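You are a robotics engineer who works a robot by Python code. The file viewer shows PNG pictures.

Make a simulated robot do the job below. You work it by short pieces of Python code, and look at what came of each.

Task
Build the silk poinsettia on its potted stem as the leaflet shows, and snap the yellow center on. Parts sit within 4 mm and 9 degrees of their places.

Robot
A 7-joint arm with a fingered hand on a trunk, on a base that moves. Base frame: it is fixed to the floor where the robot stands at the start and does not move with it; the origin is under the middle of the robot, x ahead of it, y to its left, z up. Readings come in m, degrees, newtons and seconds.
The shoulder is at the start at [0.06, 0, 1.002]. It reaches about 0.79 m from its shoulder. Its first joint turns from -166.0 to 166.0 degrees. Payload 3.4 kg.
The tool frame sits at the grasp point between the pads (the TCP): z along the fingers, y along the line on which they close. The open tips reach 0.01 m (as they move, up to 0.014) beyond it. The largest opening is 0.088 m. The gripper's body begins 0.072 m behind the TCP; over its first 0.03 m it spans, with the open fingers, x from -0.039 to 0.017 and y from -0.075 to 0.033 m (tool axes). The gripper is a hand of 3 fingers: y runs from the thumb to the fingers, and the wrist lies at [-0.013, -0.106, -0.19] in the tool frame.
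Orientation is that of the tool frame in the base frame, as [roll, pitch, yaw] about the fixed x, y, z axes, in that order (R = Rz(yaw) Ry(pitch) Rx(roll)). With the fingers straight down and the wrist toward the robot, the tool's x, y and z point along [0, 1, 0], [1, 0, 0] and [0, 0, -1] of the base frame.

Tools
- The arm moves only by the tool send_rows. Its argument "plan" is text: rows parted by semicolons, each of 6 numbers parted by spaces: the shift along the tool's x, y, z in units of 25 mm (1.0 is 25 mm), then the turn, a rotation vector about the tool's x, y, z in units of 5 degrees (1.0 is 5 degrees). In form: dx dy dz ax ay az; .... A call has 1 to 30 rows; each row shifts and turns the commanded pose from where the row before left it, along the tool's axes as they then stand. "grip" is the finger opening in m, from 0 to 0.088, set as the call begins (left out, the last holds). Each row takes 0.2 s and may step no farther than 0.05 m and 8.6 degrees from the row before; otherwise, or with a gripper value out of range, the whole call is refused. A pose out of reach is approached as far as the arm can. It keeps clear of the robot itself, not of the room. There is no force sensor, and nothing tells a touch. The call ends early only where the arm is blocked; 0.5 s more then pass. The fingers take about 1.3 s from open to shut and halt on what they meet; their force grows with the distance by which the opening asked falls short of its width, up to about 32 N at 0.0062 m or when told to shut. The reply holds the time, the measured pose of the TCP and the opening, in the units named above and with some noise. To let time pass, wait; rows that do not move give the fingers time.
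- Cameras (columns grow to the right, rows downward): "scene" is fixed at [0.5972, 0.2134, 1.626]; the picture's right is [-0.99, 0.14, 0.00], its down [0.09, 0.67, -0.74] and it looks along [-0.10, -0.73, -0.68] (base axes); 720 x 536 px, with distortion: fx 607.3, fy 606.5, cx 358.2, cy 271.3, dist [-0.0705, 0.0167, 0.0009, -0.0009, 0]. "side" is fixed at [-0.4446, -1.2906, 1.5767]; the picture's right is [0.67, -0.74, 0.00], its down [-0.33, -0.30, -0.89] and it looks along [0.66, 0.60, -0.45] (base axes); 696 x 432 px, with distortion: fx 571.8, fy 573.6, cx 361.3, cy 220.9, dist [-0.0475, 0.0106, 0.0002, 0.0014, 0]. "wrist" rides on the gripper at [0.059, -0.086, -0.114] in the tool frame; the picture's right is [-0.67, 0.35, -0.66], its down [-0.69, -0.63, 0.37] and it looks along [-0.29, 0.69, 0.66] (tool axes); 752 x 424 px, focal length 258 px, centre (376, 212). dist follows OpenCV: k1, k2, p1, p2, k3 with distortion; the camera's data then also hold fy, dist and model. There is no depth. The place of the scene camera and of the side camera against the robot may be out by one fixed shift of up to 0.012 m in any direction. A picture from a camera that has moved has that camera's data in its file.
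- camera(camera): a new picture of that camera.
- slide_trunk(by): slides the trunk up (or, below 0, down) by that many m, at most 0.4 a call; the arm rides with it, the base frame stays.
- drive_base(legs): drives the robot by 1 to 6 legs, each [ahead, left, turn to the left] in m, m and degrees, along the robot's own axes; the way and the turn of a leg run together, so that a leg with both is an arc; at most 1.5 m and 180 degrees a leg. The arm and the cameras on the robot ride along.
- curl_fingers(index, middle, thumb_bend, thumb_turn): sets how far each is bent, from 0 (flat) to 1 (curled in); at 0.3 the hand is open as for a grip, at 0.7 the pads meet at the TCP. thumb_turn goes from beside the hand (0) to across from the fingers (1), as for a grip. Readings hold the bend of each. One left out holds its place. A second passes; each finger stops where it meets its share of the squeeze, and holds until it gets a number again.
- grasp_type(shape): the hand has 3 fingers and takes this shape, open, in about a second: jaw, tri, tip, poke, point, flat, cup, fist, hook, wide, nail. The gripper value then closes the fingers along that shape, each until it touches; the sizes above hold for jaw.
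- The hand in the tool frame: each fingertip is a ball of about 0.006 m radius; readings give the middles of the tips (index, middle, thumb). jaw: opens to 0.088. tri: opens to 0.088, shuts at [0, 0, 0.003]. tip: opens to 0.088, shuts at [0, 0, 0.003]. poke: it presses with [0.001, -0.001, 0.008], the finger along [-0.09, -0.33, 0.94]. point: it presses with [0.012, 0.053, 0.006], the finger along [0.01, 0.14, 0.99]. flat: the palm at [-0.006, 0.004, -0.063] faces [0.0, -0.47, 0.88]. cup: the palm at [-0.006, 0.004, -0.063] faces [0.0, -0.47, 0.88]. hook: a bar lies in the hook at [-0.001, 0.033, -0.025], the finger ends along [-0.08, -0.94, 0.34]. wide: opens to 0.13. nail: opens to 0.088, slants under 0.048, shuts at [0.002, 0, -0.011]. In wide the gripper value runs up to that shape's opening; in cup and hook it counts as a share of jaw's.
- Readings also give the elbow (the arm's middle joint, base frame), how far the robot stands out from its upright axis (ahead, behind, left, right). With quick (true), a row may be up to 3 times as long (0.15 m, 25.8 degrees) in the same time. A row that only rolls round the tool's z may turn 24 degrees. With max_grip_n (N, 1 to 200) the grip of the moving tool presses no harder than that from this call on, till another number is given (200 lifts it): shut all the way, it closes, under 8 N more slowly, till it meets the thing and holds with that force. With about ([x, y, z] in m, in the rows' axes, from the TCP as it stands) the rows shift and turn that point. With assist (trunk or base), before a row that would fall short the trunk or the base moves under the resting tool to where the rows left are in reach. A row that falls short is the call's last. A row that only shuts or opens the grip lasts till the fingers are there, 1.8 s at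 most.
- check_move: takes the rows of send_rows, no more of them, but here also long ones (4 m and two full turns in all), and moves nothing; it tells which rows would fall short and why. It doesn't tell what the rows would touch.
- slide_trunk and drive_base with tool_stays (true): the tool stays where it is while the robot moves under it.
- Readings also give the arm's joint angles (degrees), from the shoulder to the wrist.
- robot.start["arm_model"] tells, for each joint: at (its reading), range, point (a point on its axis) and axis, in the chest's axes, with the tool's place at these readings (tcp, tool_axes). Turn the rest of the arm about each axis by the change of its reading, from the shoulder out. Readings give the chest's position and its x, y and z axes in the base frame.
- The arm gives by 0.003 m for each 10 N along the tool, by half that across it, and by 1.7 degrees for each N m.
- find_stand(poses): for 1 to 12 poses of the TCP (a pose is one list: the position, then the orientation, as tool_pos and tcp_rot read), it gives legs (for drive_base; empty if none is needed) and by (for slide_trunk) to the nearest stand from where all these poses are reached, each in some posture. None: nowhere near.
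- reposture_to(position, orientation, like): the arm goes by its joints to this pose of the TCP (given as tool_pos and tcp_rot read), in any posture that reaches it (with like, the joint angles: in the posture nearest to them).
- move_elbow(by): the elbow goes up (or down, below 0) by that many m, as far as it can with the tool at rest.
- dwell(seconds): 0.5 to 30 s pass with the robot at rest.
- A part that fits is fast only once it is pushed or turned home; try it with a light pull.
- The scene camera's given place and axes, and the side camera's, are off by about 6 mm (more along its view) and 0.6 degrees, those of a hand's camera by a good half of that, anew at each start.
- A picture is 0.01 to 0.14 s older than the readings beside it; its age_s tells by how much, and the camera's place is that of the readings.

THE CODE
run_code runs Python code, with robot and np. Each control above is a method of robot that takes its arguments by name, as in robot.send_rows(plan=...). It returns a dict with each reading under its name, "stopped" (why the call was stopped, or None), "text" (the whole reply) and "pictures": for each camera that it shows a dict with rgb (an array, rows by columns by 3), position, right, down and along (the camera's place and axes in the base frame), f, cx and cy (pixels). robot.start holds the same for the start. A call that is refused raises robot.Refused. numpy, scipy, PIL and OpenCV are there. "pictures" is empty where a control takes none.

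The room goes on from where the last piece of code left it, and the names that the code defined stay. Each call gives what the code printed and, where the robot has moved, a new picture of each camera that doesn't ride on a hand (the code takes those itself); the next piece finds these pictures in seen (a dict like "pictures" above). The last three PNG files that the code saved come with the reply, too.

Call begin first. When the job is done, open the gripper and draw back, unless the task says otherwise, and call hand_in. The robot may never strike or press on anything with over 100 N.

Request:
begin()

```text
The code runs in /workdir/runs/start0.
time_s: 0.0
tool_pos: [0.2176, -0.263, 1.1559]
tcp_rot: [179.9, 0.0, 90.0]
grip_width: 0.0872
shape: jaw
bend: [0.3, 0.3, 0.3, 0.97]
fingertips: [[0.0054, 0.0492, 0.0017], [-0.0095, 0.0497, 0.0021], [0.0002, -0.0498, 0.0006]]
joint angles: [49.7, -13.2, -23.6, 92.8, 30.0, 87.8, -71.3]
elbow: [0.0307, 0.0142, 1.2639]
trunk travel left (down, up): [-0.475, 0.115]
robot x, y, heading: [-0.002, -0.0002, 0.1]
stands out: [0.281, 0.245, 0.241, 0.321]
chest position: [-0.0004, 0.0006, 1.0014]
chest axes: [[1.0, 0.0, 0.0009], [0.0, 1.0, -0.0002], [-0.0009, 0.0002, 1.0]]
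at 0 s; pictures: scene, side
```

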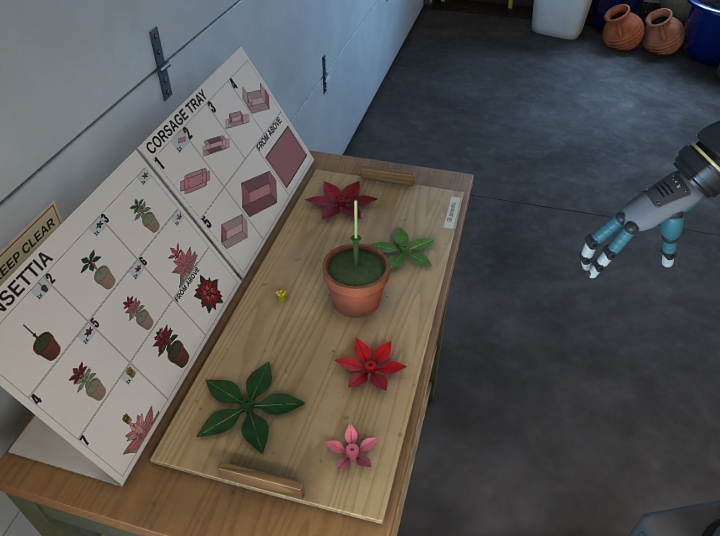

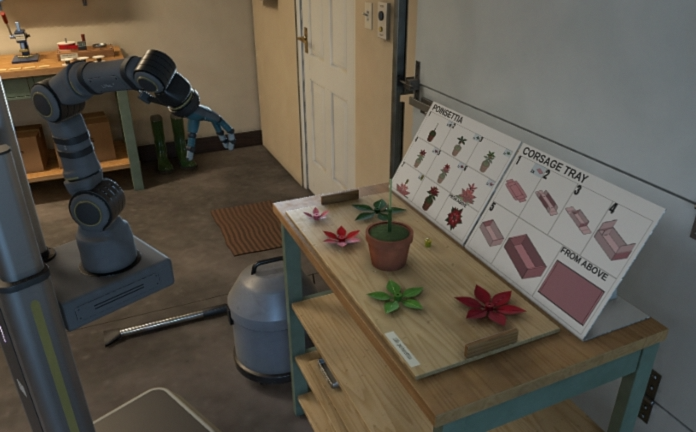

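```python
import numpy as np, cv2
from PIL import Image
st=robot.start
for k,v in st.items():
    if k not in('pictures','text'): print(k,v)
for k,p in st['pictures'].items():
    print(k,{a:b for a,b in p.items() if a!='rgb'})
def crop(rgb,x0,y0,x1,y1,s,name):
    im=Image.fromarray(rgb[y0:y1,x0:x1]).resize((int((x1-x0)*s),int((y1-y0)*s)),Image.LANCZOS); im.save(name)
sc=st['pictures']['scene']['rgb']
crop(sc,0,130,260,500,3.5,'a.png')
crop(sc,180,160,480,520,3.5,'b.png')
crop(st['pictures']['side']['rgb'],270,90,570,370,4,'c.png')
```

```text
stopped None
time_s 0.0
tool_pos [0.2176, -0.263, 1.1559]
tcp_rot [179.9, 0.0, 90.0]
grip_width 0.0872
shape jaw
bend [0.3, 0.3, 0.3, 0.97]
fingertips [[0.0054, 0.0492, 0.0017], [-0.0095, 0.0497, 0.0021], [0.0002, -0.0498, 0.0006]]
joint angles [49.7, -13.2, -23.6, 92.8, 30.0, 87.8, -71.3]
elbow [0.0307, 0.0142, 1.2639]
trunk travel left (down, up) [-0.475, 0.115]
robot x, y, heading [-0.002, -0.0002, 0.1]
stands out [0.281, 0.245, 0.241, 0.321]
chest position [-0.0004, 0.0006, 1.0014]
chest axes [[1.0, 0.0, 0.0009], [0.0, 1.0, -0.0002], [-0.0009, 0.0002, 1.0]]
arm_model {'at': [49.69, -13.24, -23.6, 92.83, 29.96, 87.78, -71.34], 'range': [[-164.0, 164.0], [-84.0, 118.0], [-147.0, 147.0], [2.0, 147.0], [-164.0, 164.0], [-115.0, 115.0], [-172.0, 172.0]], 'point': [[0.0607, -0.0002, -0.1532], [0.0609, -0.0002, 0.0003], [0.0494, 0.0134, 0.0764], [0.0318, 0.013, 0.261], [0.0549, -0.0767, 0.3106], [0.1138, -0.2767, 0.3447], [0.1559, -0.2766, 0.2887]], 'axis': [[-0.0009, 0.0002, -1.0], [0.7626, 0.6469, -0.0005], [-0.1474, 0.1745, 0.9736], [0.951, 0.2955, 0.091], [0.2788, -0.9467, 0.1611], [0.7572, 0.3199, 0.5695], [0.6011, 0.0001, -0.7992]], 'slides': [False, False, False, False, False, False, False], 'tcp': [0.2196, -0.2639, 0.1548],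 'tool_axes': [[0.0, 1.0, 0.0002], [1.0, 0.0, -0.0009], [-0.0009, 0.0002, -1.0]]}
scene {'position': array([0.5972, 0.2134, 1.626 ]), 'right': array([-0.9901,  0.1405,  0.    ]), 'down': array([ 0.0949,  0.6684, -0.7378]), 'along': array([-0.1037, -0.7304, -0.6751]), 'f': 607.3, 'cx': 358.2, 'cy': 271.3, 'fy': 606.5, 'dist': array([-0.0705,  0.0167,  0.0009, -0.0009,  0.    ]), 'model': 'radial', 'age_s': 0.048}
wrist {'position': array([ 0.1316, -0.2037,  1.2705]), 'right': array([ 0.3476, -0.6703,  0.6556]), 'down': array([-0.6296, -0.685 , -0.3665]), 'along': array([ 0.6949, -0.2853, -0.6601]), 'f': 257.9, 'cx': 376.0, 'cy': 212.0, 'age_s': 0.046}
side {'position': array([-0.4446, -1.2906,  1.5767]), 'right': array([ 0.6695, -0.7428,  0.    ]), 'down': array([-0.3334, -0.3005, -0.8936]), 'along': array([ 0.6638,  0.5983, -0.4489]), 'f': 571.8, 'cx': 361.3, 'cy': 220.9, 'fy': 573.6, 'dist': array([-0.0475,  0.0106,  0.0002,  0.0014,  0.    ]), 'model': 'radial', 'age_s': 0.05}
at 0 s; pictures: a.png, b.png, c.png
```

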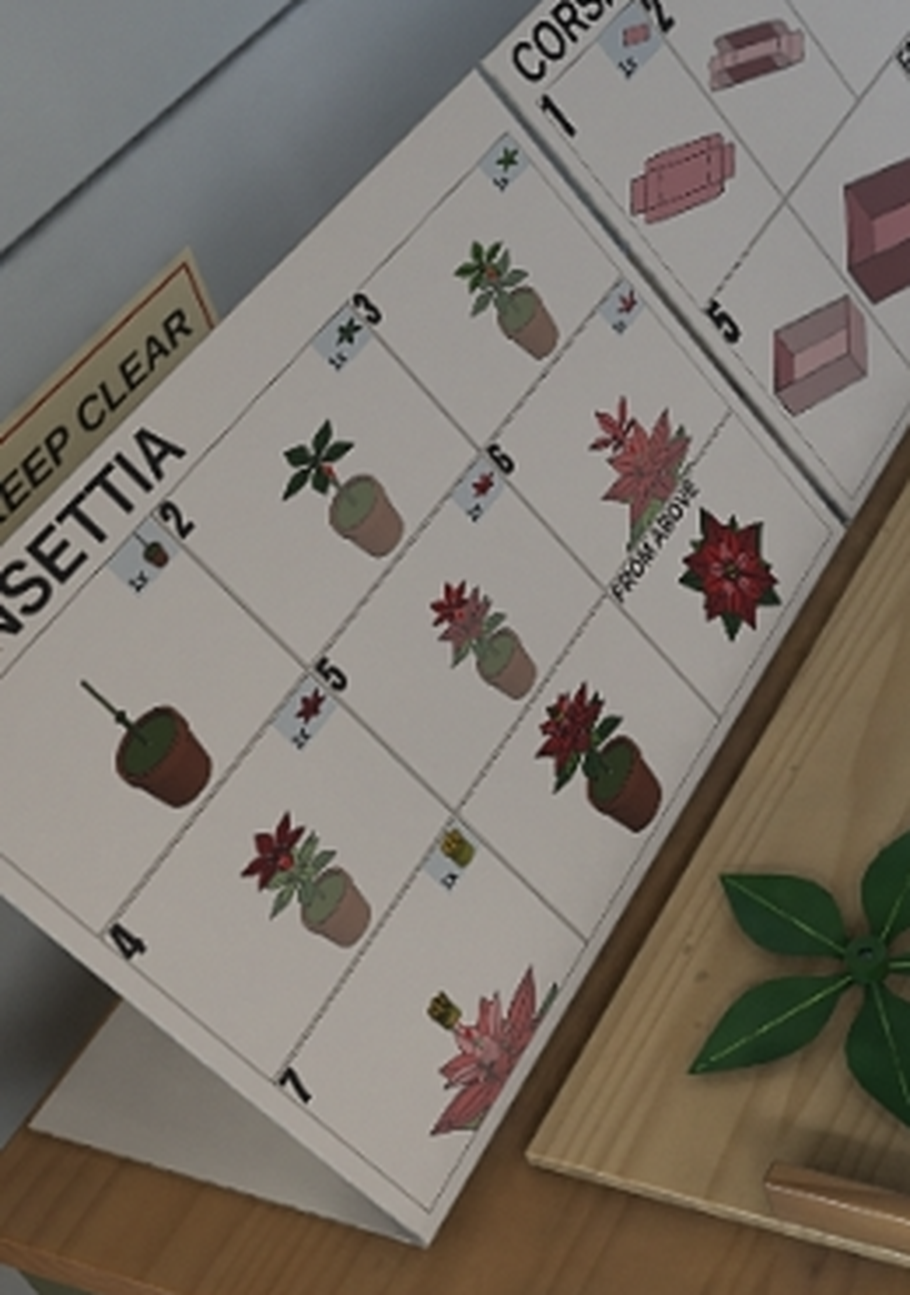

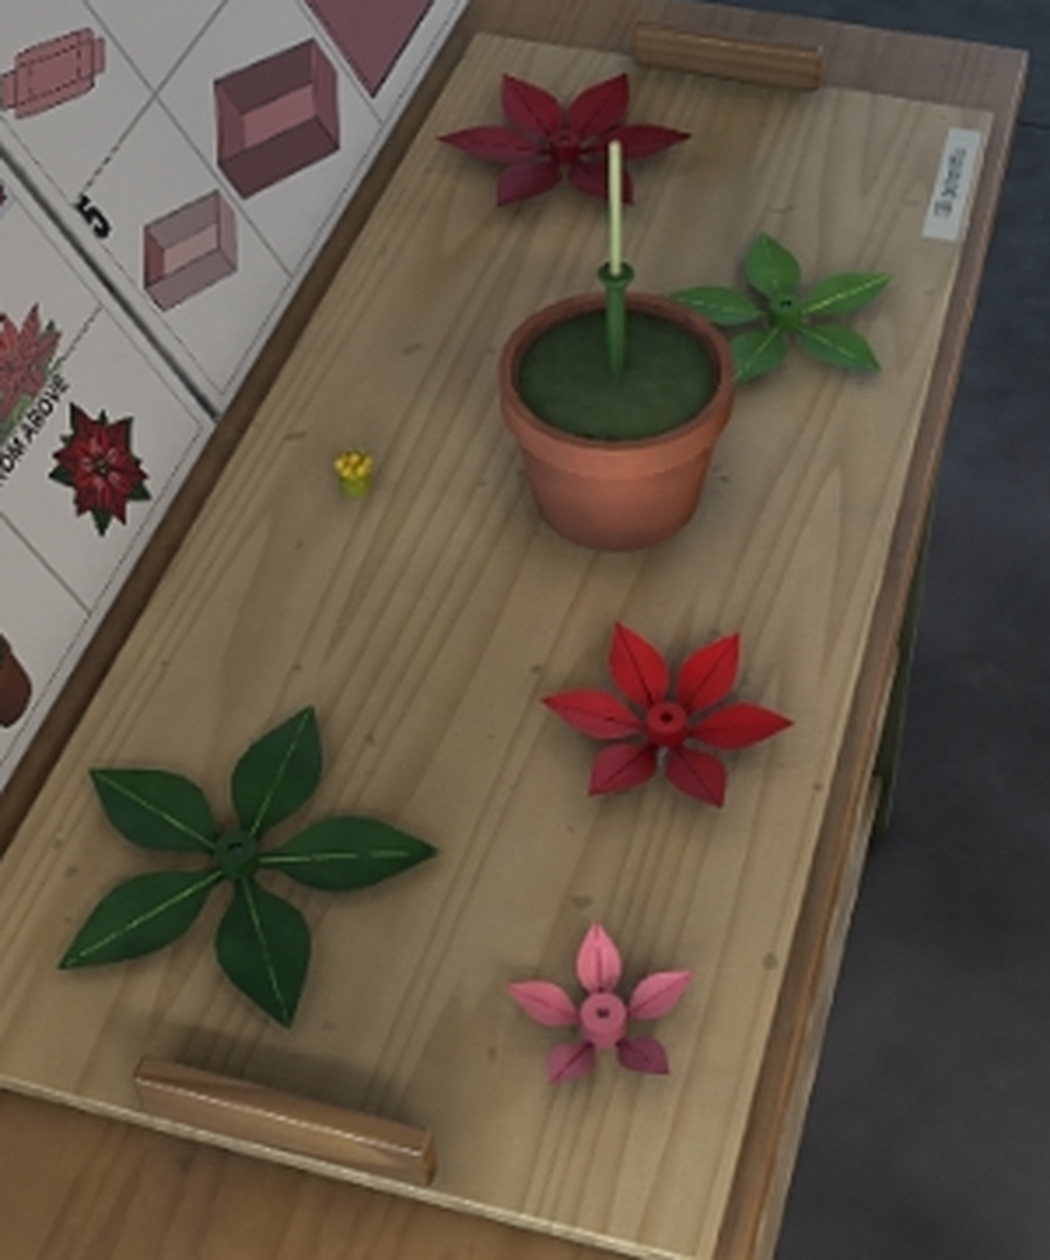

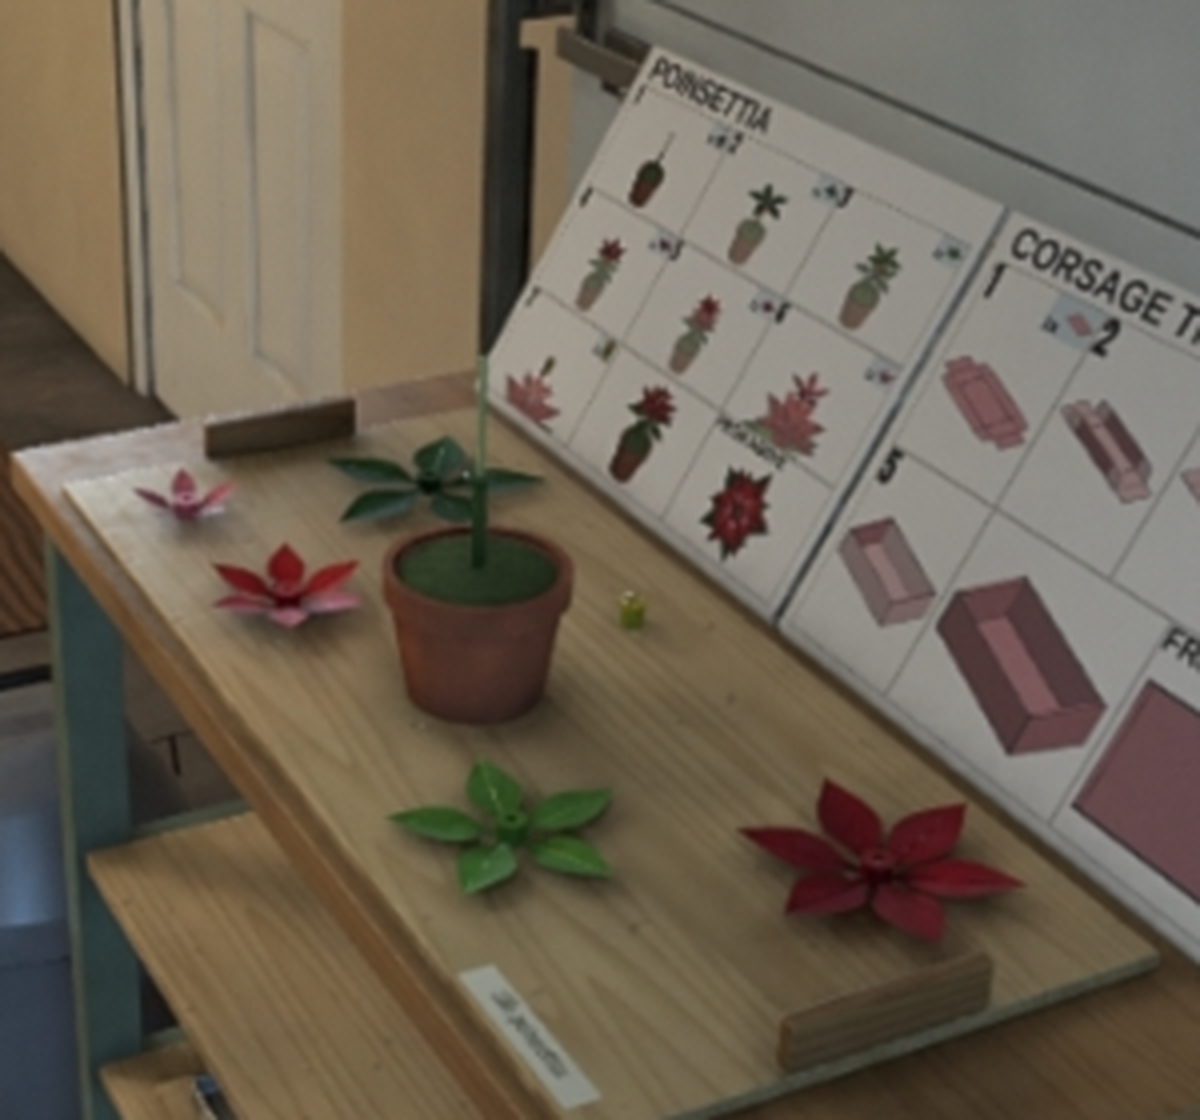

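```python
from scipy.spatial.transform import Rotation as Rot
def Kd(p):
    K=np.array([[p['f'],0,p['cx']],[0,p.get('fy',p['f']),p['cy']],[0,0,1.]])
    return K,np.array(p.get('dist',np.zeros(5)),float)
def Rc(p): return np.array([p['right'],p['down'],p['along']],float).T
def ray(p,u,v):
    K,d=Kd(p); x=cv2.undistortPoints(np.array([[[u,v]]],float),K,d)[0,0]
    r=Rc(p)@np.array([x[0],x[1],1]); return np.array(p['position'],float),r/np.linalg.norm(r)
def proj(p,X):
    K,d=Kd(p); X=np.atleast_2d(X); Xc=(X-p['position'])@Rc(p)
    return cv2.projectPoints(Xc.astype(float),np.zeros(3),np.zeros(3),K,d)[0][:,0]
def tri(obs):
    A=np.zeros((3,3));b=np.zeros(3);rs=[]
    for p,u,v in obs:
        o,r=ray(p,u,v);M=np.eye(3)-np.outer(r,r);A+=M;b+=M@o;rs.append((o,M))
    X=np.linalg.solve(A,b);return X,[round(float(np.linalg.norm(M@(X-o))),4) for o,M in rs]
def onz(p,u,v,z):
    o,r=ray(p,u,v);return o+r*(z-o[2])/r[2]
np.set_printoptions(precision=4,suppress=True)
S0=st['pictures']['scene'];D0=st['pictures']['side']
b=lambda x,y:(S0,180+(x+.5)/3.5-.5,160+(y+.5)/3.5-.5)
c=lambda x,y:(D0,270+(x+.5)/4-.5,90+(y+.5)/4-.5)
pts={'stemtop':((615,143),(483,356)),'collar':((616,272),(480,478)),'stembase':((617,372),(479,565)),'yellow':((354,462),(631,598)),
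'dgreen':((236,848),(430,472)),'lgreen':((786,302),(513,817)),'dred':((565,139),(879,856)),'red':((667,716),(287,578)),'pink':((603,1013),(184,491)),
'traycornerFL':((478,33),(1160,958)),'tablecorner':((1028,50),None)}
for k,(a,bb) in pts.items():
    if bb: print(k,*tri([b(*a),c(*bb)]))
a=lambda x,y:(S0,0+(x+.5)/3.5-.5,130+(y+.5)/3.5-.5)
print('leaflet top mid',*tri([a(478,66),c(1003,205)]))
print('leaflet bot mid',*tri([a(845,525),c(775,622)]))
r=robot.camera(camera='wrist');Image.fromarray(r['pictures']['wrist']['rgb']).save('w.png')
```

```text
stemtop [ 0.4943 -0.5348  1.0802] [0.0014, 0.0014]
collar [ 0.4931 -0.5367  1.0052] [0.0023, 0.0023]
stembase [ 0.4942 -0.535   0.9463] [0.0007, 0.0007]
yellow [ 0.6233 -0.5574  0.8809] [0.0019, 0.0019]
dgreen [ 0.685  -0.3347  0.8767] [0.0011, 0.0011]
lgreen [ 0.3835 -0.6538  0.8772] [0.002, 0.002]
dred [ 0.4851 -0.8212  0.8772] [0.0021, 0.0021]
red [ 0.4938 -0.3764  0.8813] [0.0009, 0.0009]
pink [ 0.5411 -0.2323  0.8803] [0.0018, 0.0018]
traycornerFL [ 0.5242 -0.9652  0.8622] [0.0036, 0.0036]
leaflet top mid [ 0.8315 -0.6757  1.1179] [0.0016, 0.0016]
leaflet bot mid [ 0.695  -0.622   0.8584] [0.0026, 0.0026]
at 0 s; pictures: w.png
```

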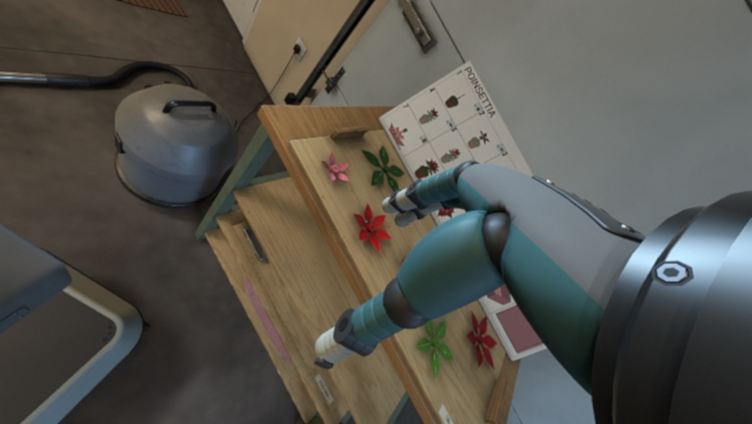

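```python
for n,(u,v) in {'tabR':(473.5,174.5),'tabNear':(398,535),'trayR':(463,192),'trayL':(383,520),'trayBL':(151,461),'trayBR':(316,169)}.items():
    print(n,onz(S0,u,v,0.85),onz(S0,u,v,0.86))
for n,(u,v) in {'tabL':(273,203),'tabR':(437,421),'tabBR':(667,328),'trayL':(286,212),'trayR':(415,375)}.items():
    print(n,onz(D0,u,v,0.85),onz(D0,u,v,0.86))
print('vac',onz(D0,280,378,0.0),onz(D0,240,365,0))
print('base',onz(D0,160,390,0.3))
print(tri([a(428,1245),c(487,368)]))
W0=r['pictures']['wrist']
print(tri([(W0,468,61),c(655,45)]))
print(tri([(W0,259,106),(D0,273,203)]))
print('vac',tri([(W0,190,103),(D0,268,260)]))
```

```text
tabR [ 0.168  -0.9168  0.85  ] [ 0.1736 -0.9022  0.86  ]
tabNear [ 0.498  -0.1179  0.85  ] [ 0.4993 -0.1136  0.86  ]
trayR [ 0.2111 -0.8519  0.85  ] [ 0.216  -0.8382  0.86  ]
trayL [ 0.5138 -0.1406  0.85  ] [ 0.5149 -0.1361  0.86  ]
trayBL [ 0.8265 -0.2709  0.85  ] [ 0.8236 -0.2646  0.86  ]
trayBR [ 0.5256 -0.9897  0.85  ] [ 0.5265 -0.9742  0.86  ]
tabL [ 0.5405 -0.0432  0.85  ] [ 0.5269 -0.0603  0.86  ]
tabR [ 0.1614 -0.915   0.85  ] [ 0.1531 -0.9202  0.86  ]
tabBR [ 0.6881 -1.1265  0.85  ] [ 0.6725 -1.1288  0.86  ]
trayL [ 0.5255 -0.1197  0.85  ] [ 0.5121 -0.1358  0.86  ]
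trayR [ 0.2264 -0.8193  0.85  ] [ 0.2172 -0.8258  0.86  ]
vac [0.6363 0.1205 0.    ] [0.5759 0.3009 0.    ]
base [0.1375 0.09   0.3   ]
(array([ 0.8631, -0.2327,  0.868 ]), [0.0071, 0.0071])
(array([ 0.9935, -0.2932,  1.1171]), [0.0002, 0.0002])
(array([ 0.5381, -0.0491,  0.8548]), [0.0026, 0.0026])
vac (array([0.6779, 0.177 , 0.508 ]), [0.0064, 0.0064])
at 0 s; pictures: none, as the robot has not moved
```

```python
import time
TH=np.radians(-23.1); EX=np.array([np.cos(TH),np.sin(TH),0]);EY=np.array([-np.sin(TH),np.cos(TH),0]);EZ=np.array([0,0,1.])
POT=np.array([0.494,-0.535,0])
def T(x,y,z): return POT+EX*x+EY*y+EZ*z
def Tinv(p): d=np.array(p)-POT; return np.array([d@EX,d@EY,d[2]])
def show(r): print({k:r[k] for k in r if k in('stopped','time_s','tool_pos','tcp_rot','grip_width','joint angles','robot x, y, heading','chest position','stands out')})
g=T(-0.50,0,0); print(g)
r=robot.drive_base(legs=[[0,0,-23.1]]);show(r)
x,y,h=r['robot x, y, heading'];h=np.radians(h);d=g[:2]-[x,y]
leg=[float(d@[np.cos(h),np.sin(h)]),float(d@[-np.sin(h),np.cos(h)]),0];print(leg)
r=robot.drive_base(legs=[[0,leg[1],0],[leg[0],0,0]]);show(r);print(r['text'])
```

```text
[ 0.0341 -0.3388  0.    ]
{'stopped': None, 'time_s': 1.5, 'tool_pos': [0.097, -0.3282, 1.1564], 'tcp_rot': [179.9, 0.0, 67.1], 'grip_width': 0.0873, 'joint angles': [49.7, -13.3, -23.6, 92.9, 30.0, 87.7, -71.4], 'robot x, y, heading': [0.0024, -0.0, -22.8], 'stands out': [0.281, 0.277, 0.279, 0.321], 'chest position': [-0.0002, 0.0009, 1.0014]}
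[0.16051561794906857, -0.3000761418842842, 0]
{'stopped': None, 'time_s': 4.7, 'tool_pos': [0.1284, -0.6709, 1.1555], 'tcp_rot': [179.9, 0.0, 67.2], 'grip_width': 0.0873, 'joint angles': [49.7, -13.3, -23.6, 92.9, 30.0, 87.7, -71.4], 'robot x, y, heading': [0.0296, -0.3425, -22.9], 'stands out': [0.281, 0.28, 0.265, 0.321], 'chest position': [0.0293, -0.3416, 1.0017]}
time_s: 4.7
tool_pos: [0.1284, -0.6709, 1.1555]
tcp_rot: [179.9, 0.0, 67.2]
grip_width: 0.0873
shape: jaw
bend: [0.3, 0.3, 0.3, 0.97]
fingertips: [[0.0054, 0.0492, 0.0017], [-0.0095, 0.0497, 0.0021], [0.0002, -0.0498, 0.0006]]
joint angles: [49.7, -13.3, -23.6, 92.9, 30.0, 87.7, -71.4]
elbow: [0.0654, -0.345, 1.2629]
trunk travel left (down, up): [-0.475, 0.115]
robot x, y, heading: [0.0296, -0.3425, -22.9]
stands out: [0.281, 0.28, 0.265, 0.321]
chest position: [0.0293, -0.3416, 1.0017]
chest axes: [[0.9221, -0.387, 0.0014], [0.387, 0.9221, -0.0002], [-0.0012, 0.0007, 1.0]]
at 5 s; pictures: scene, side
```

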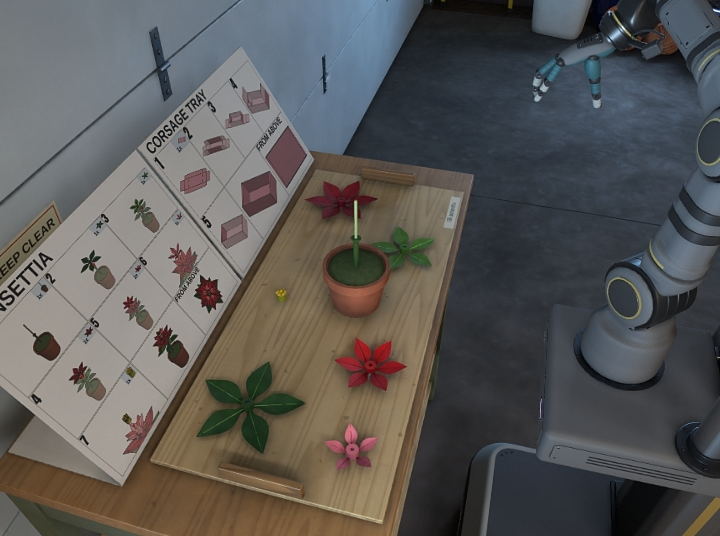

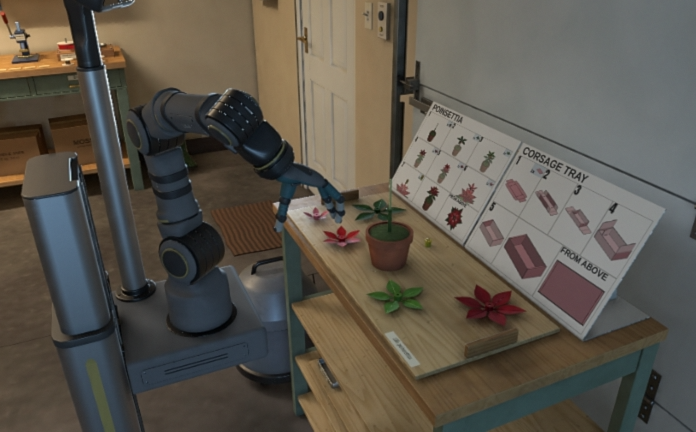

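```python
last={'r':r}
def pose(r=None):
    r=r or last['r']; return np.array(r['tool_pos'],float),Rot.from_euler('xyz',r['tcp_rot'],degrees=True).as_matrix()
def Rdown(yaw=0,tilt=0,side=0):
    # yaw: deg about z from table-forward; tilt: fingers lean forward(+); side: lean about forward axis
    R0=np.array([EY,EX,-EZ]).T
    return Rot.from_rotvec(EZ*np.radians(yaw)).as_matrix()@Rot.from_rotvec(EX*np.radians(side)).as_matrix()@Rot.from_rotvec(-EY*np.radians(tilt)).as_matrix()@R0
def rows_between(p0,R0,p1,R1,step=0.025,astep=5):
    rv=Rot.from_matrix(R0.T@R1).as_rotvec()
    n=max(1,int(np.ceil(np.linalg.norm(p1-p0)/step-1e-6)),int(np.ceil(np.degrees(np.linalg.norm(rv))/astep-1e-6)))
    out=[];R=R0.copy()
    for i in range(n):
        d=R.T@((p1-p0)/n); out.append(list(d/0.025)+list(np.degrees(rv/n)/5)); R=R@Rot.from_rotvec(rv/n).as_matrix()
    return out
def fmt(rows): return '; '.join(' '.join('%.4f'%x for x in w) for w in rows)
cmd={'p':None,'R':None}
def sync():
    cmd['p'],cmd['R']=pose()
sync()
def path_rows(wps,step,astep):
    p,R=cmd['p'],cmd['R'];rows=[]
    for p1,R1 in wps:
        R1=R if R1 is None else R1; p1=np.array(p1,float)
        rows+=rows_between(p,R,p1,R1,step,astep);p,R=p1,R1
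    return rows,p,R
def go(p,R=None,step=0.025,astep=5,quiet=False,**kw): return gos([(p,R)],step,astep,quiet,**kw)
def gos(wps,step=0.025,astep=5,quiet=False,**kw):
    rows,p,R=path_rows(wps,step,astep)
    for i in range(0,len(rows),30):
        r=robot.send_rows(plan=fmt(rows[i:i+30]),**kw);last['r']=r
        if r['stopped']:
            print('STOPPED',r['stopped'],r['text']);sync();raise RuntimeError('stopped')
    cmd['p'],cmd['R']=p,R
    pm,Rm=pose()
    if not quiet: print('at',Tinv(pm),'err mm',np.round((Tinv(pm)-Tinv(p))*1000,1),'deg',np.round(np.degrees(Rot.from_matrix(Rm@R.T).as_rotvec()),2),'grip',r['grip_width'],'j',r['joint angles'])
    return r
def chk(wps):
    rows,p,R=path_rows(wps,0.3,60);print(robot.check_move(plan=fmt(rows))['text'])
shots={}
def cam(name,camera='wrist',save=True,s=1.5):
    r=robot.camera(camera=camera);last['r']=r;p=r['pictures'][camera];p=dict(p);p['pose']=pose(r);p['tips']=np.array(r['fingertips']);shots[name]=p
    if save:
        im=Image.fromarray(p['rgb']);im.resize((int(im.width*s),int(im.height*s)),Image.LANCZOS).save(name+'.png')
    return p
chk([(T(-0.15,0.2,1.2),Rdown()),(T(0.15,0.17,1.03),Rdown())])
go(T(-0.15,0.2,1.2),Rdown())
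go(T(0.08,0.2,1.05),Rdown())
cam('l1');
```

```text
every row is in reach
fingertips at the last pose, as now bent (base frame): [[0.747, -0.451, 1.028], [0.742, -0.465, 1.027], [0.654, -0.417, 1.029]]
at [-0.1491  0.201   1.1996] err mm [ 0.9  1.  -0.4] deg [0.13 0.05 0.2 ] grip 0.0873 j [77.7, -58.2, 41.9, 83.8, 58.5, 97.1, -8.6]
at [0.0786 0.2011 1.0517] err mm [-1.4  1.1  1.7] deg [0.04 0.09 0.2 ] grip 0.0873 j [115.2, -63.8, 78.3, 65.7, 74.2, 73.8, -7.0]
Traceback (most recent call last):
  File "code5", line 49, in <module>
    cam('l1');
    ~~~^^^^^^
  File "code5", line 42, in cam
    r=robot.camera(camera=camera);last['r']=r;p=r['pictures'][camera];p=dict(p);p['pose']=pose(r);p['tips']=np.array(r['fingertips']);shots[name]=p
                                                                                          ~~~~^^^
  File "code5", line 4, in pose
    r=r or last['r']; return np.array(r['tool_pos'],float),Rot.from_euler('xyz',r['tcp_rot'],degrees=True).as_matrix()
                                      ~^^^^^^^^^^^^
KeyError: 'tool_pos'
at 14 s; pictures: scene, side
```

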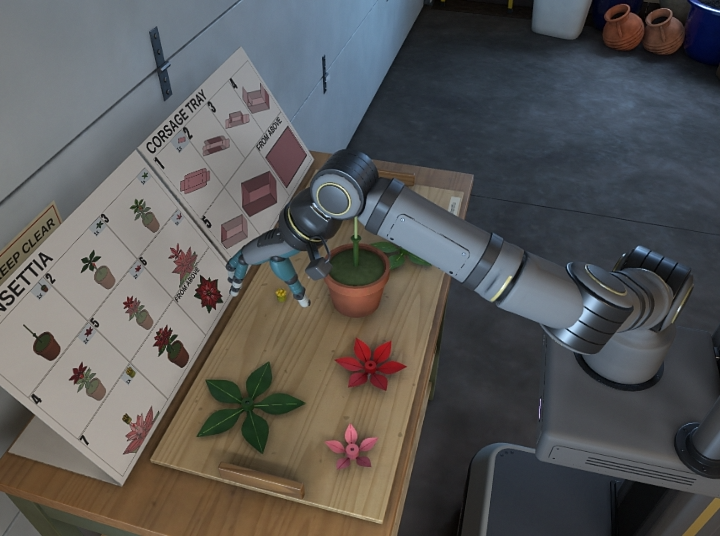

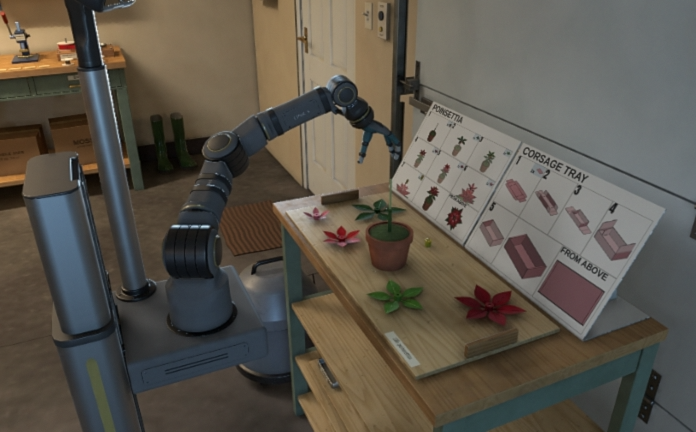

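```python
print(last['r'].keys(), last['r']['text'])
r=robot.dwell(seconds=0.5);last['r']=r;print(r['text'])
def cam(name,camera='wrist',save=True,s=1.5):
    r=robot.camera(camera=camera);p=dict(r['pictures'][camera]);p['pose']=pose();p['tips']=np.array(last['r']['fingertips']);shots[name]=p
    if save:
        im=Image.fromarray(p['rgb']);im.resize((int(im.width*s),int(im.height*s)),Image.LANCZOS).save(name+'.png')
    return p
p=cam('l1',s=2);print({k:v for k,v in p.items() if k!='rgb'})
```

```text
dict_keys(['stopped', 'text', 'taken', 'pictures']) taken
time_s: 14.8
tool_pos: [0.6454, -0.381, 1.0518]
tcp_rot: [-179.9, -0.1, 67.1]
grip_width: 0.0873
shape: jaw
bend: [0.3, 0.3, 0.3, 0.97]
fingertips: [[0.0054, 0.0492, 0.0017], [-0.0095, 0.0497, 0.0021], [0.0002, -0.0498, 0.0006]]
joint angles: [115.3, -63.8, 78.4, 65.5, 74.2, 73.8, -7.0]
elbow: [0.2782, -0.238, 1.1215]
trunk travel left (down, up): [-0.475, 0.115]
robot x, y, heading: [0.0294, -0.3425, -22.9]
stands out: [0.647, 0.28, 0.281, 0.273]
chest position: [0.0309, -0.3411, 1.0017]
chest axes: [[0.9221, -0.3869, 0.0001], [0.3869, 0.9221, -0.0011], [0.0003, 0.0011, 1.0]]
{'position': array([ 0.5908, -0.2915,  1.1657]), 'right': array([ 0.0621, -0.7539,  0.654 ]), 'down': array([-0.8461, -0.3874, -0.3662]), 'along': array([ 0.5294, -0.5306, -0.6619]), 'f': 257.9, 'cx': 376.0, 'cy': 212.0, 'age_s': 0.031, 'pose': (array([ 0.6454, -0.381 ,  1.0518]), array([[ 0.3891,  0.9212, -0.0009],
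       [ 0.9212, -0.3891,  0.0023],
       [ 0.0017, -0.0017, -1.    ]])), 'tips': array([[ 0.0054,  0.0492,  0.0017],
       [-0.0095,  0.0497,  0.0021],
       [ 0.0002, -0.0498,  0.0006]])}
at 15 s; pictures: scene, side, l1.png
```

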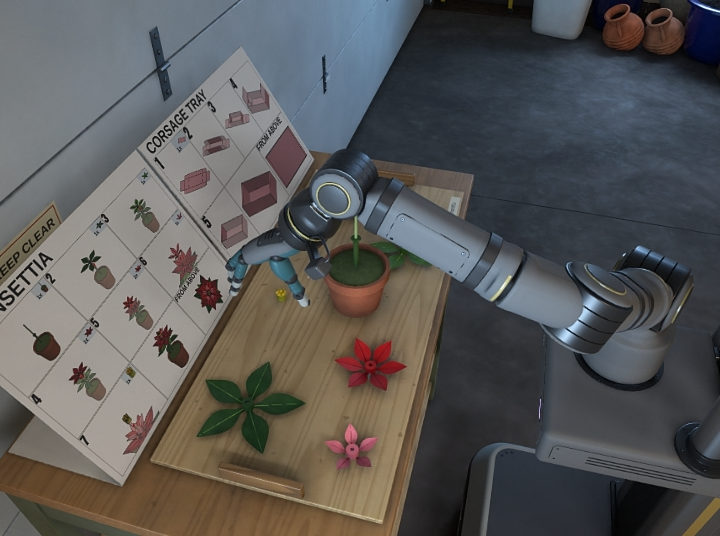

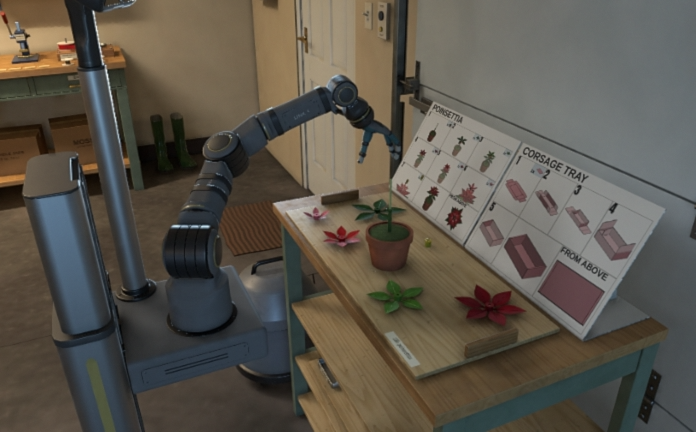

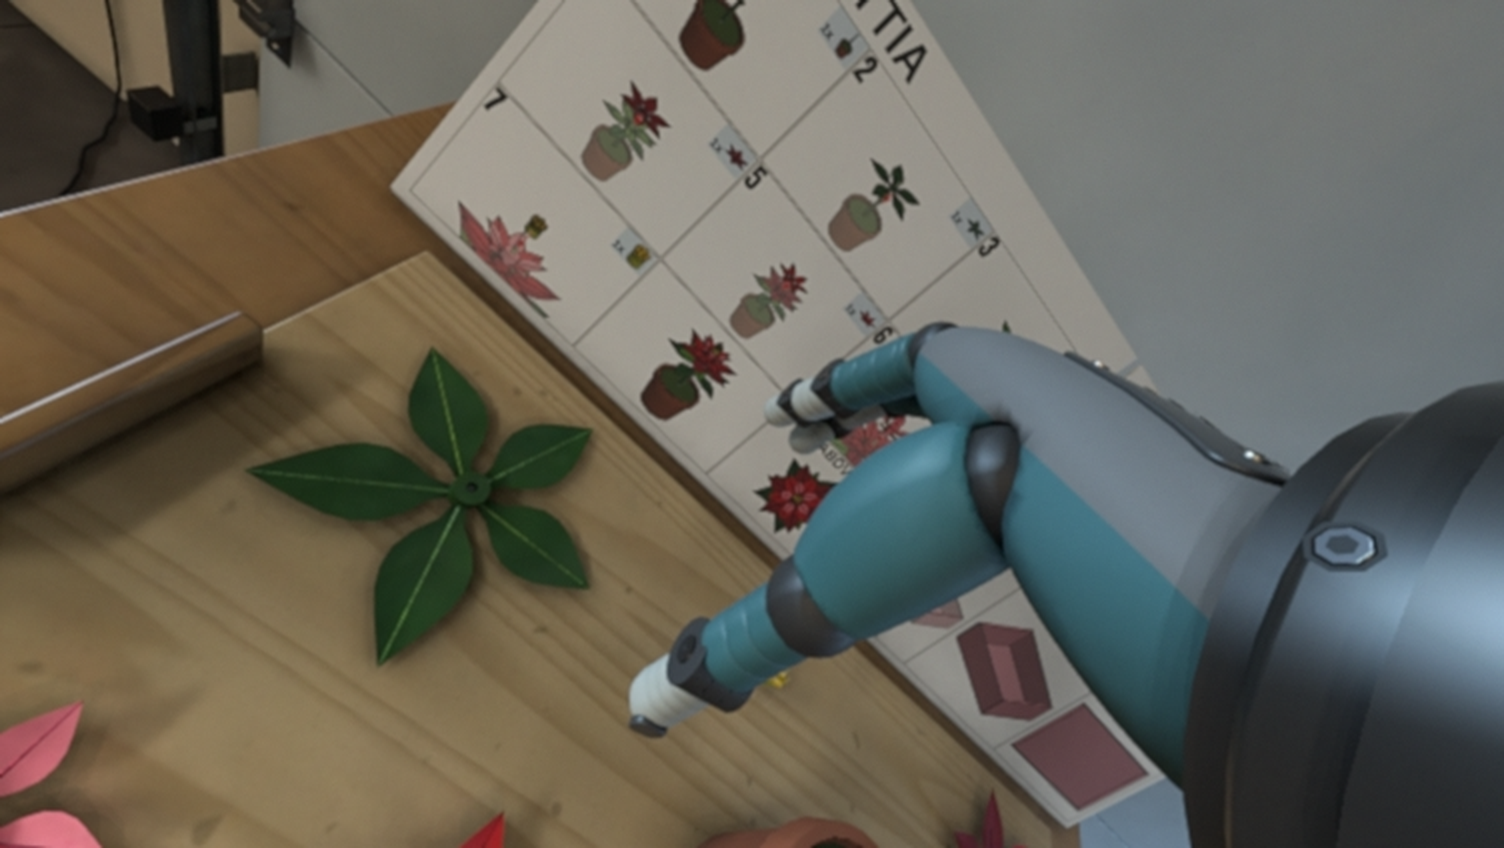

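```python
AM=st['arm_model']
def fk(r=None):
    r=r or last['r'];q=np.array(r['joint angles']);dq=np.radians(q-np.array(AM['at']))
    R=np.eye(3);t=np.zeros(3);P=[]
    for pt,ax,d in zip(AM['point'],AM['axis'],dq):
        pt=np.array(pt);ax=np.array(ax);P.append(R@pt+t)
        Rj=Rot.from_rotvec(ax/np.linalg.norm(ax)*d).as_matrix()
        t=R@(pt-Rj@pt)+t;R=R@Rj
    P.append(R@np.array(AM['tcp'])+t)
    C=np.array(r['chest axes']).T
    return np.array([Tinv(C@x+np.array(r['chest position'])) for x in P])
print(fk())
L1=shots['l1']
BL,e=tri([(L1,194.7,93.2),a(428,1245)]);print(Tinv(BL),e)
print(Tinv([0.9935,-0.2932,1.1171]),Tinv([0.8315,-0.6757,1.1179]),Tinv([0.695,-0.622,0.8584]))
r=robot.slide_trunk(by=0.07,tool_stays=True);last['r']=r;show(r);print(fk())
r=robot.send_rows(plan='0 0 0 0 0 0',grip=0.01);last['r']=r;print(r['fingertips'])
sync()
go(T(0.19,0.17,1.06),Rdown(0,15));print(fk())
cam('l2',s=2);
```

```text
[[-0.4413 -0.0034  0.8485]
 [-0.4412 -0.0033  1.002 ]
 [-0.4115  0.0603  1.0365]
 [-0.3133  0.1917  1.1229]
 [-0.2211  0.2129  1.1686]
 [-0.0244  0.1893  1.2418]
 [ 0.0175  0.1897  1.1857]
 [ 0.0806  0.2029  1.0516]]
[0.2205 0.4221 0.864 ] [0.0048, 0.0048]
[0.3646 0.4184 1.1171] [0.3656 0.003  1.1179] [ 0.219  -0.0012  0.8584]
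{'stopped': None, 'time_s': 16.8, 'tool_pos': [0.6451, -0.3812, 1.0518], 'tcp_rot': [-179.9, -0.1, 67.2], 'grip_width': 0.0873, 'joint angles': [110.2, -70.5, 81.0, 77.8, 80.0, 66.3, -12.1], 'robot x, y, heading': [0.0294, -0.3425, -22.9], 'stands out': [0.647, 0.28, 0.287, 0.273], 'chest position': [0.029, -0.3411, 1.0721]}
[[-0.4431 -0.0041  0.9189]
 [-0.4429 -0.004   1.0724]
 [-0.4179  0.0653  1.0985]
 [-0.3282  0.2138  1.1642]
 [-0.2289  0.2274  1.1955]
 [-0.0264  0.1876  1.2409]
 [ 0.0155  0.188   1.1847]
 [ 0.0788  0.2012  1.0507]]
[[0.0051, 0.0064, 0.0016], [-0.0099, 0.0072, 0.0036], [0.0001, -0.0062, 0.0019]]
at [0.1918 0.1703 1.0596] err mm [ 1.8  0.3 -0.4] deg [-0.16  0.39 -0.1 ] grip 0.0082 j [127.5, -71.5, 89.1, 60.0, 83.0, 48.8, -11.4]
[[-0.4407 -0.0041  0.9164]
 [-0.4405 -0.004   1.0699]
 [-0.3958  0.0551  1.0946]
 [-0.2641  0.172   1.1528]
 [-0.1639  0.1901  1.1789]
 [ 0.0418  0.1587  1.215 ]
 [ 0.0967  0.1584  1.1715]
 [ 0.1923  0.1702  1.0581]]
at 21 s; pictures: scene, side, l2.png
```

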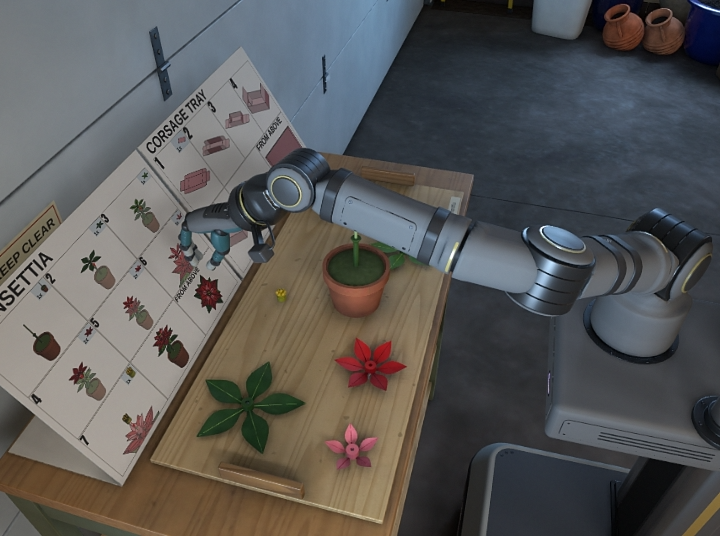

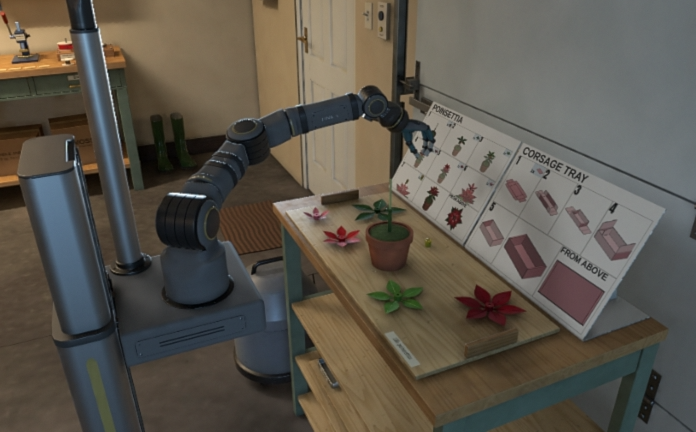

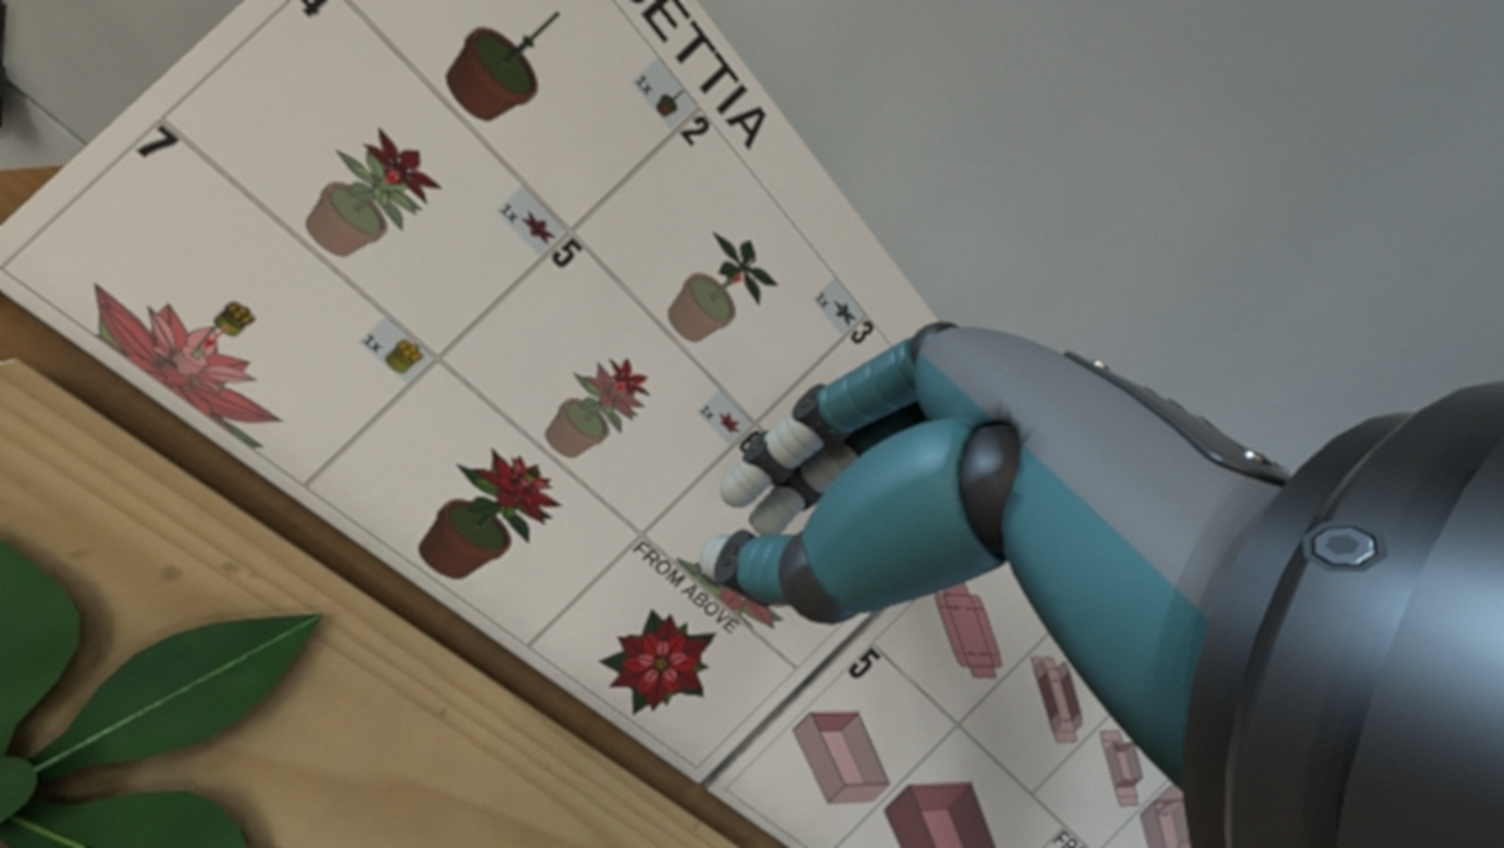

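```python
LS=np.array([0.146,0,0.26]);LS/=np.linalg.norm(LS);LN=np.array([-LS[2],0,LS[0]])
def LP(ey,t): return T(*(np.array([0.219,ey,0.858])+LS*t))
def rect(p,ey0,ey1,t0,t1,res):
    ey=np.arange(ey1,ey0,-res);t=np.arange(t1,t0,-res);E,Tt=np.meshgrid(ey,t)
    X=POT+(0.219+LS[0]*Tt)[...,None]*EX+E[...,None]*EY+(0.858+LS[2]*Tt)[...,None]*EZ
    uv=proj(p,X.reshape(-1,3)).reshape(*E.shape,2).astype(np.float32)
    return cv2.remap(p['rgb'],uv[...,0],uv[...,1],cv2.INTER_CUBIC)
def stemclear():
    P=fk();best=9
    for i in (3,4,5,6):
        for s in np.linspace(0,1,20):
            x=P[i]*(1-s)+P[i+1]*s; best=min(best,np.linalg.norm(x-[0,0,min(x[2],1.08)]))
    return round(best,3)
def lookpose(ey,t,yaw,tilt,off=(0.06,-0.025,0.055)):
    R=Rdown(yaw,tilt);p=LP(ey,t)-R@np.array(off);print('TCP',Tinv(p),'d',(Tinv(p)-[0.219,0,0.858])@LN);return p,R
p1,R1=lookpose(0.075,0.135,-35,30)
chk([(p1,R1)])
go(p1+T(-0.03,0.03,0.04)-POT,R1);print(fk(),stemclear())
go(p1,R1);print(stemclear())
p=cam('l3',s=2);Image.fromarray(rect(p,-0.01,0.29,-0.01,0.28,0.00025)).save('rect.png')
```

```text
TCP [0.2459 0.0292 1.0358] d 0.06362690748315507
every row is in reach
fingertips at the last pose, as now bent (base frame): [[0.742, -0.612, 1.037], [0.731, -0.619, 1.037], [0.727, -0.597, 1.027]]
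at [0.2167 0.0596 1.0751] err mm [ 0.8  0.4 -0.7] deg [-0.19  0.12  0.  ] grip 0.0082 j [131.3, -77.7, 86.6, 56.0, 42.7, 42.1, 42.1]
[[-0.4424 -0.0043  0.9183]
 [-0.4422 -0.0042  1.0718]
 [-0.3921  0.0534  1.0884]
 [-0.2498  0.1652  1.129 ]
 [-0.1489  0.1851  1.1504]
 [ 0.0574  0.156   1.1856]
 [ 0.11    0.1188  1.1582]
 [ 0.217   0.0584  1.0741]] 0.179
at [0.2468 0.0283 1.0356] err mm [ 0.9 -0.9 -0.2] deg [-0.24  0.2   0.  ] grip 0.0082 j [140.3, -78.9, 94.6, 47.8, 35.3, 38.0, 47.9]
0.151
at 24 s; pictures: scene, side, l3.png, rect.png
```

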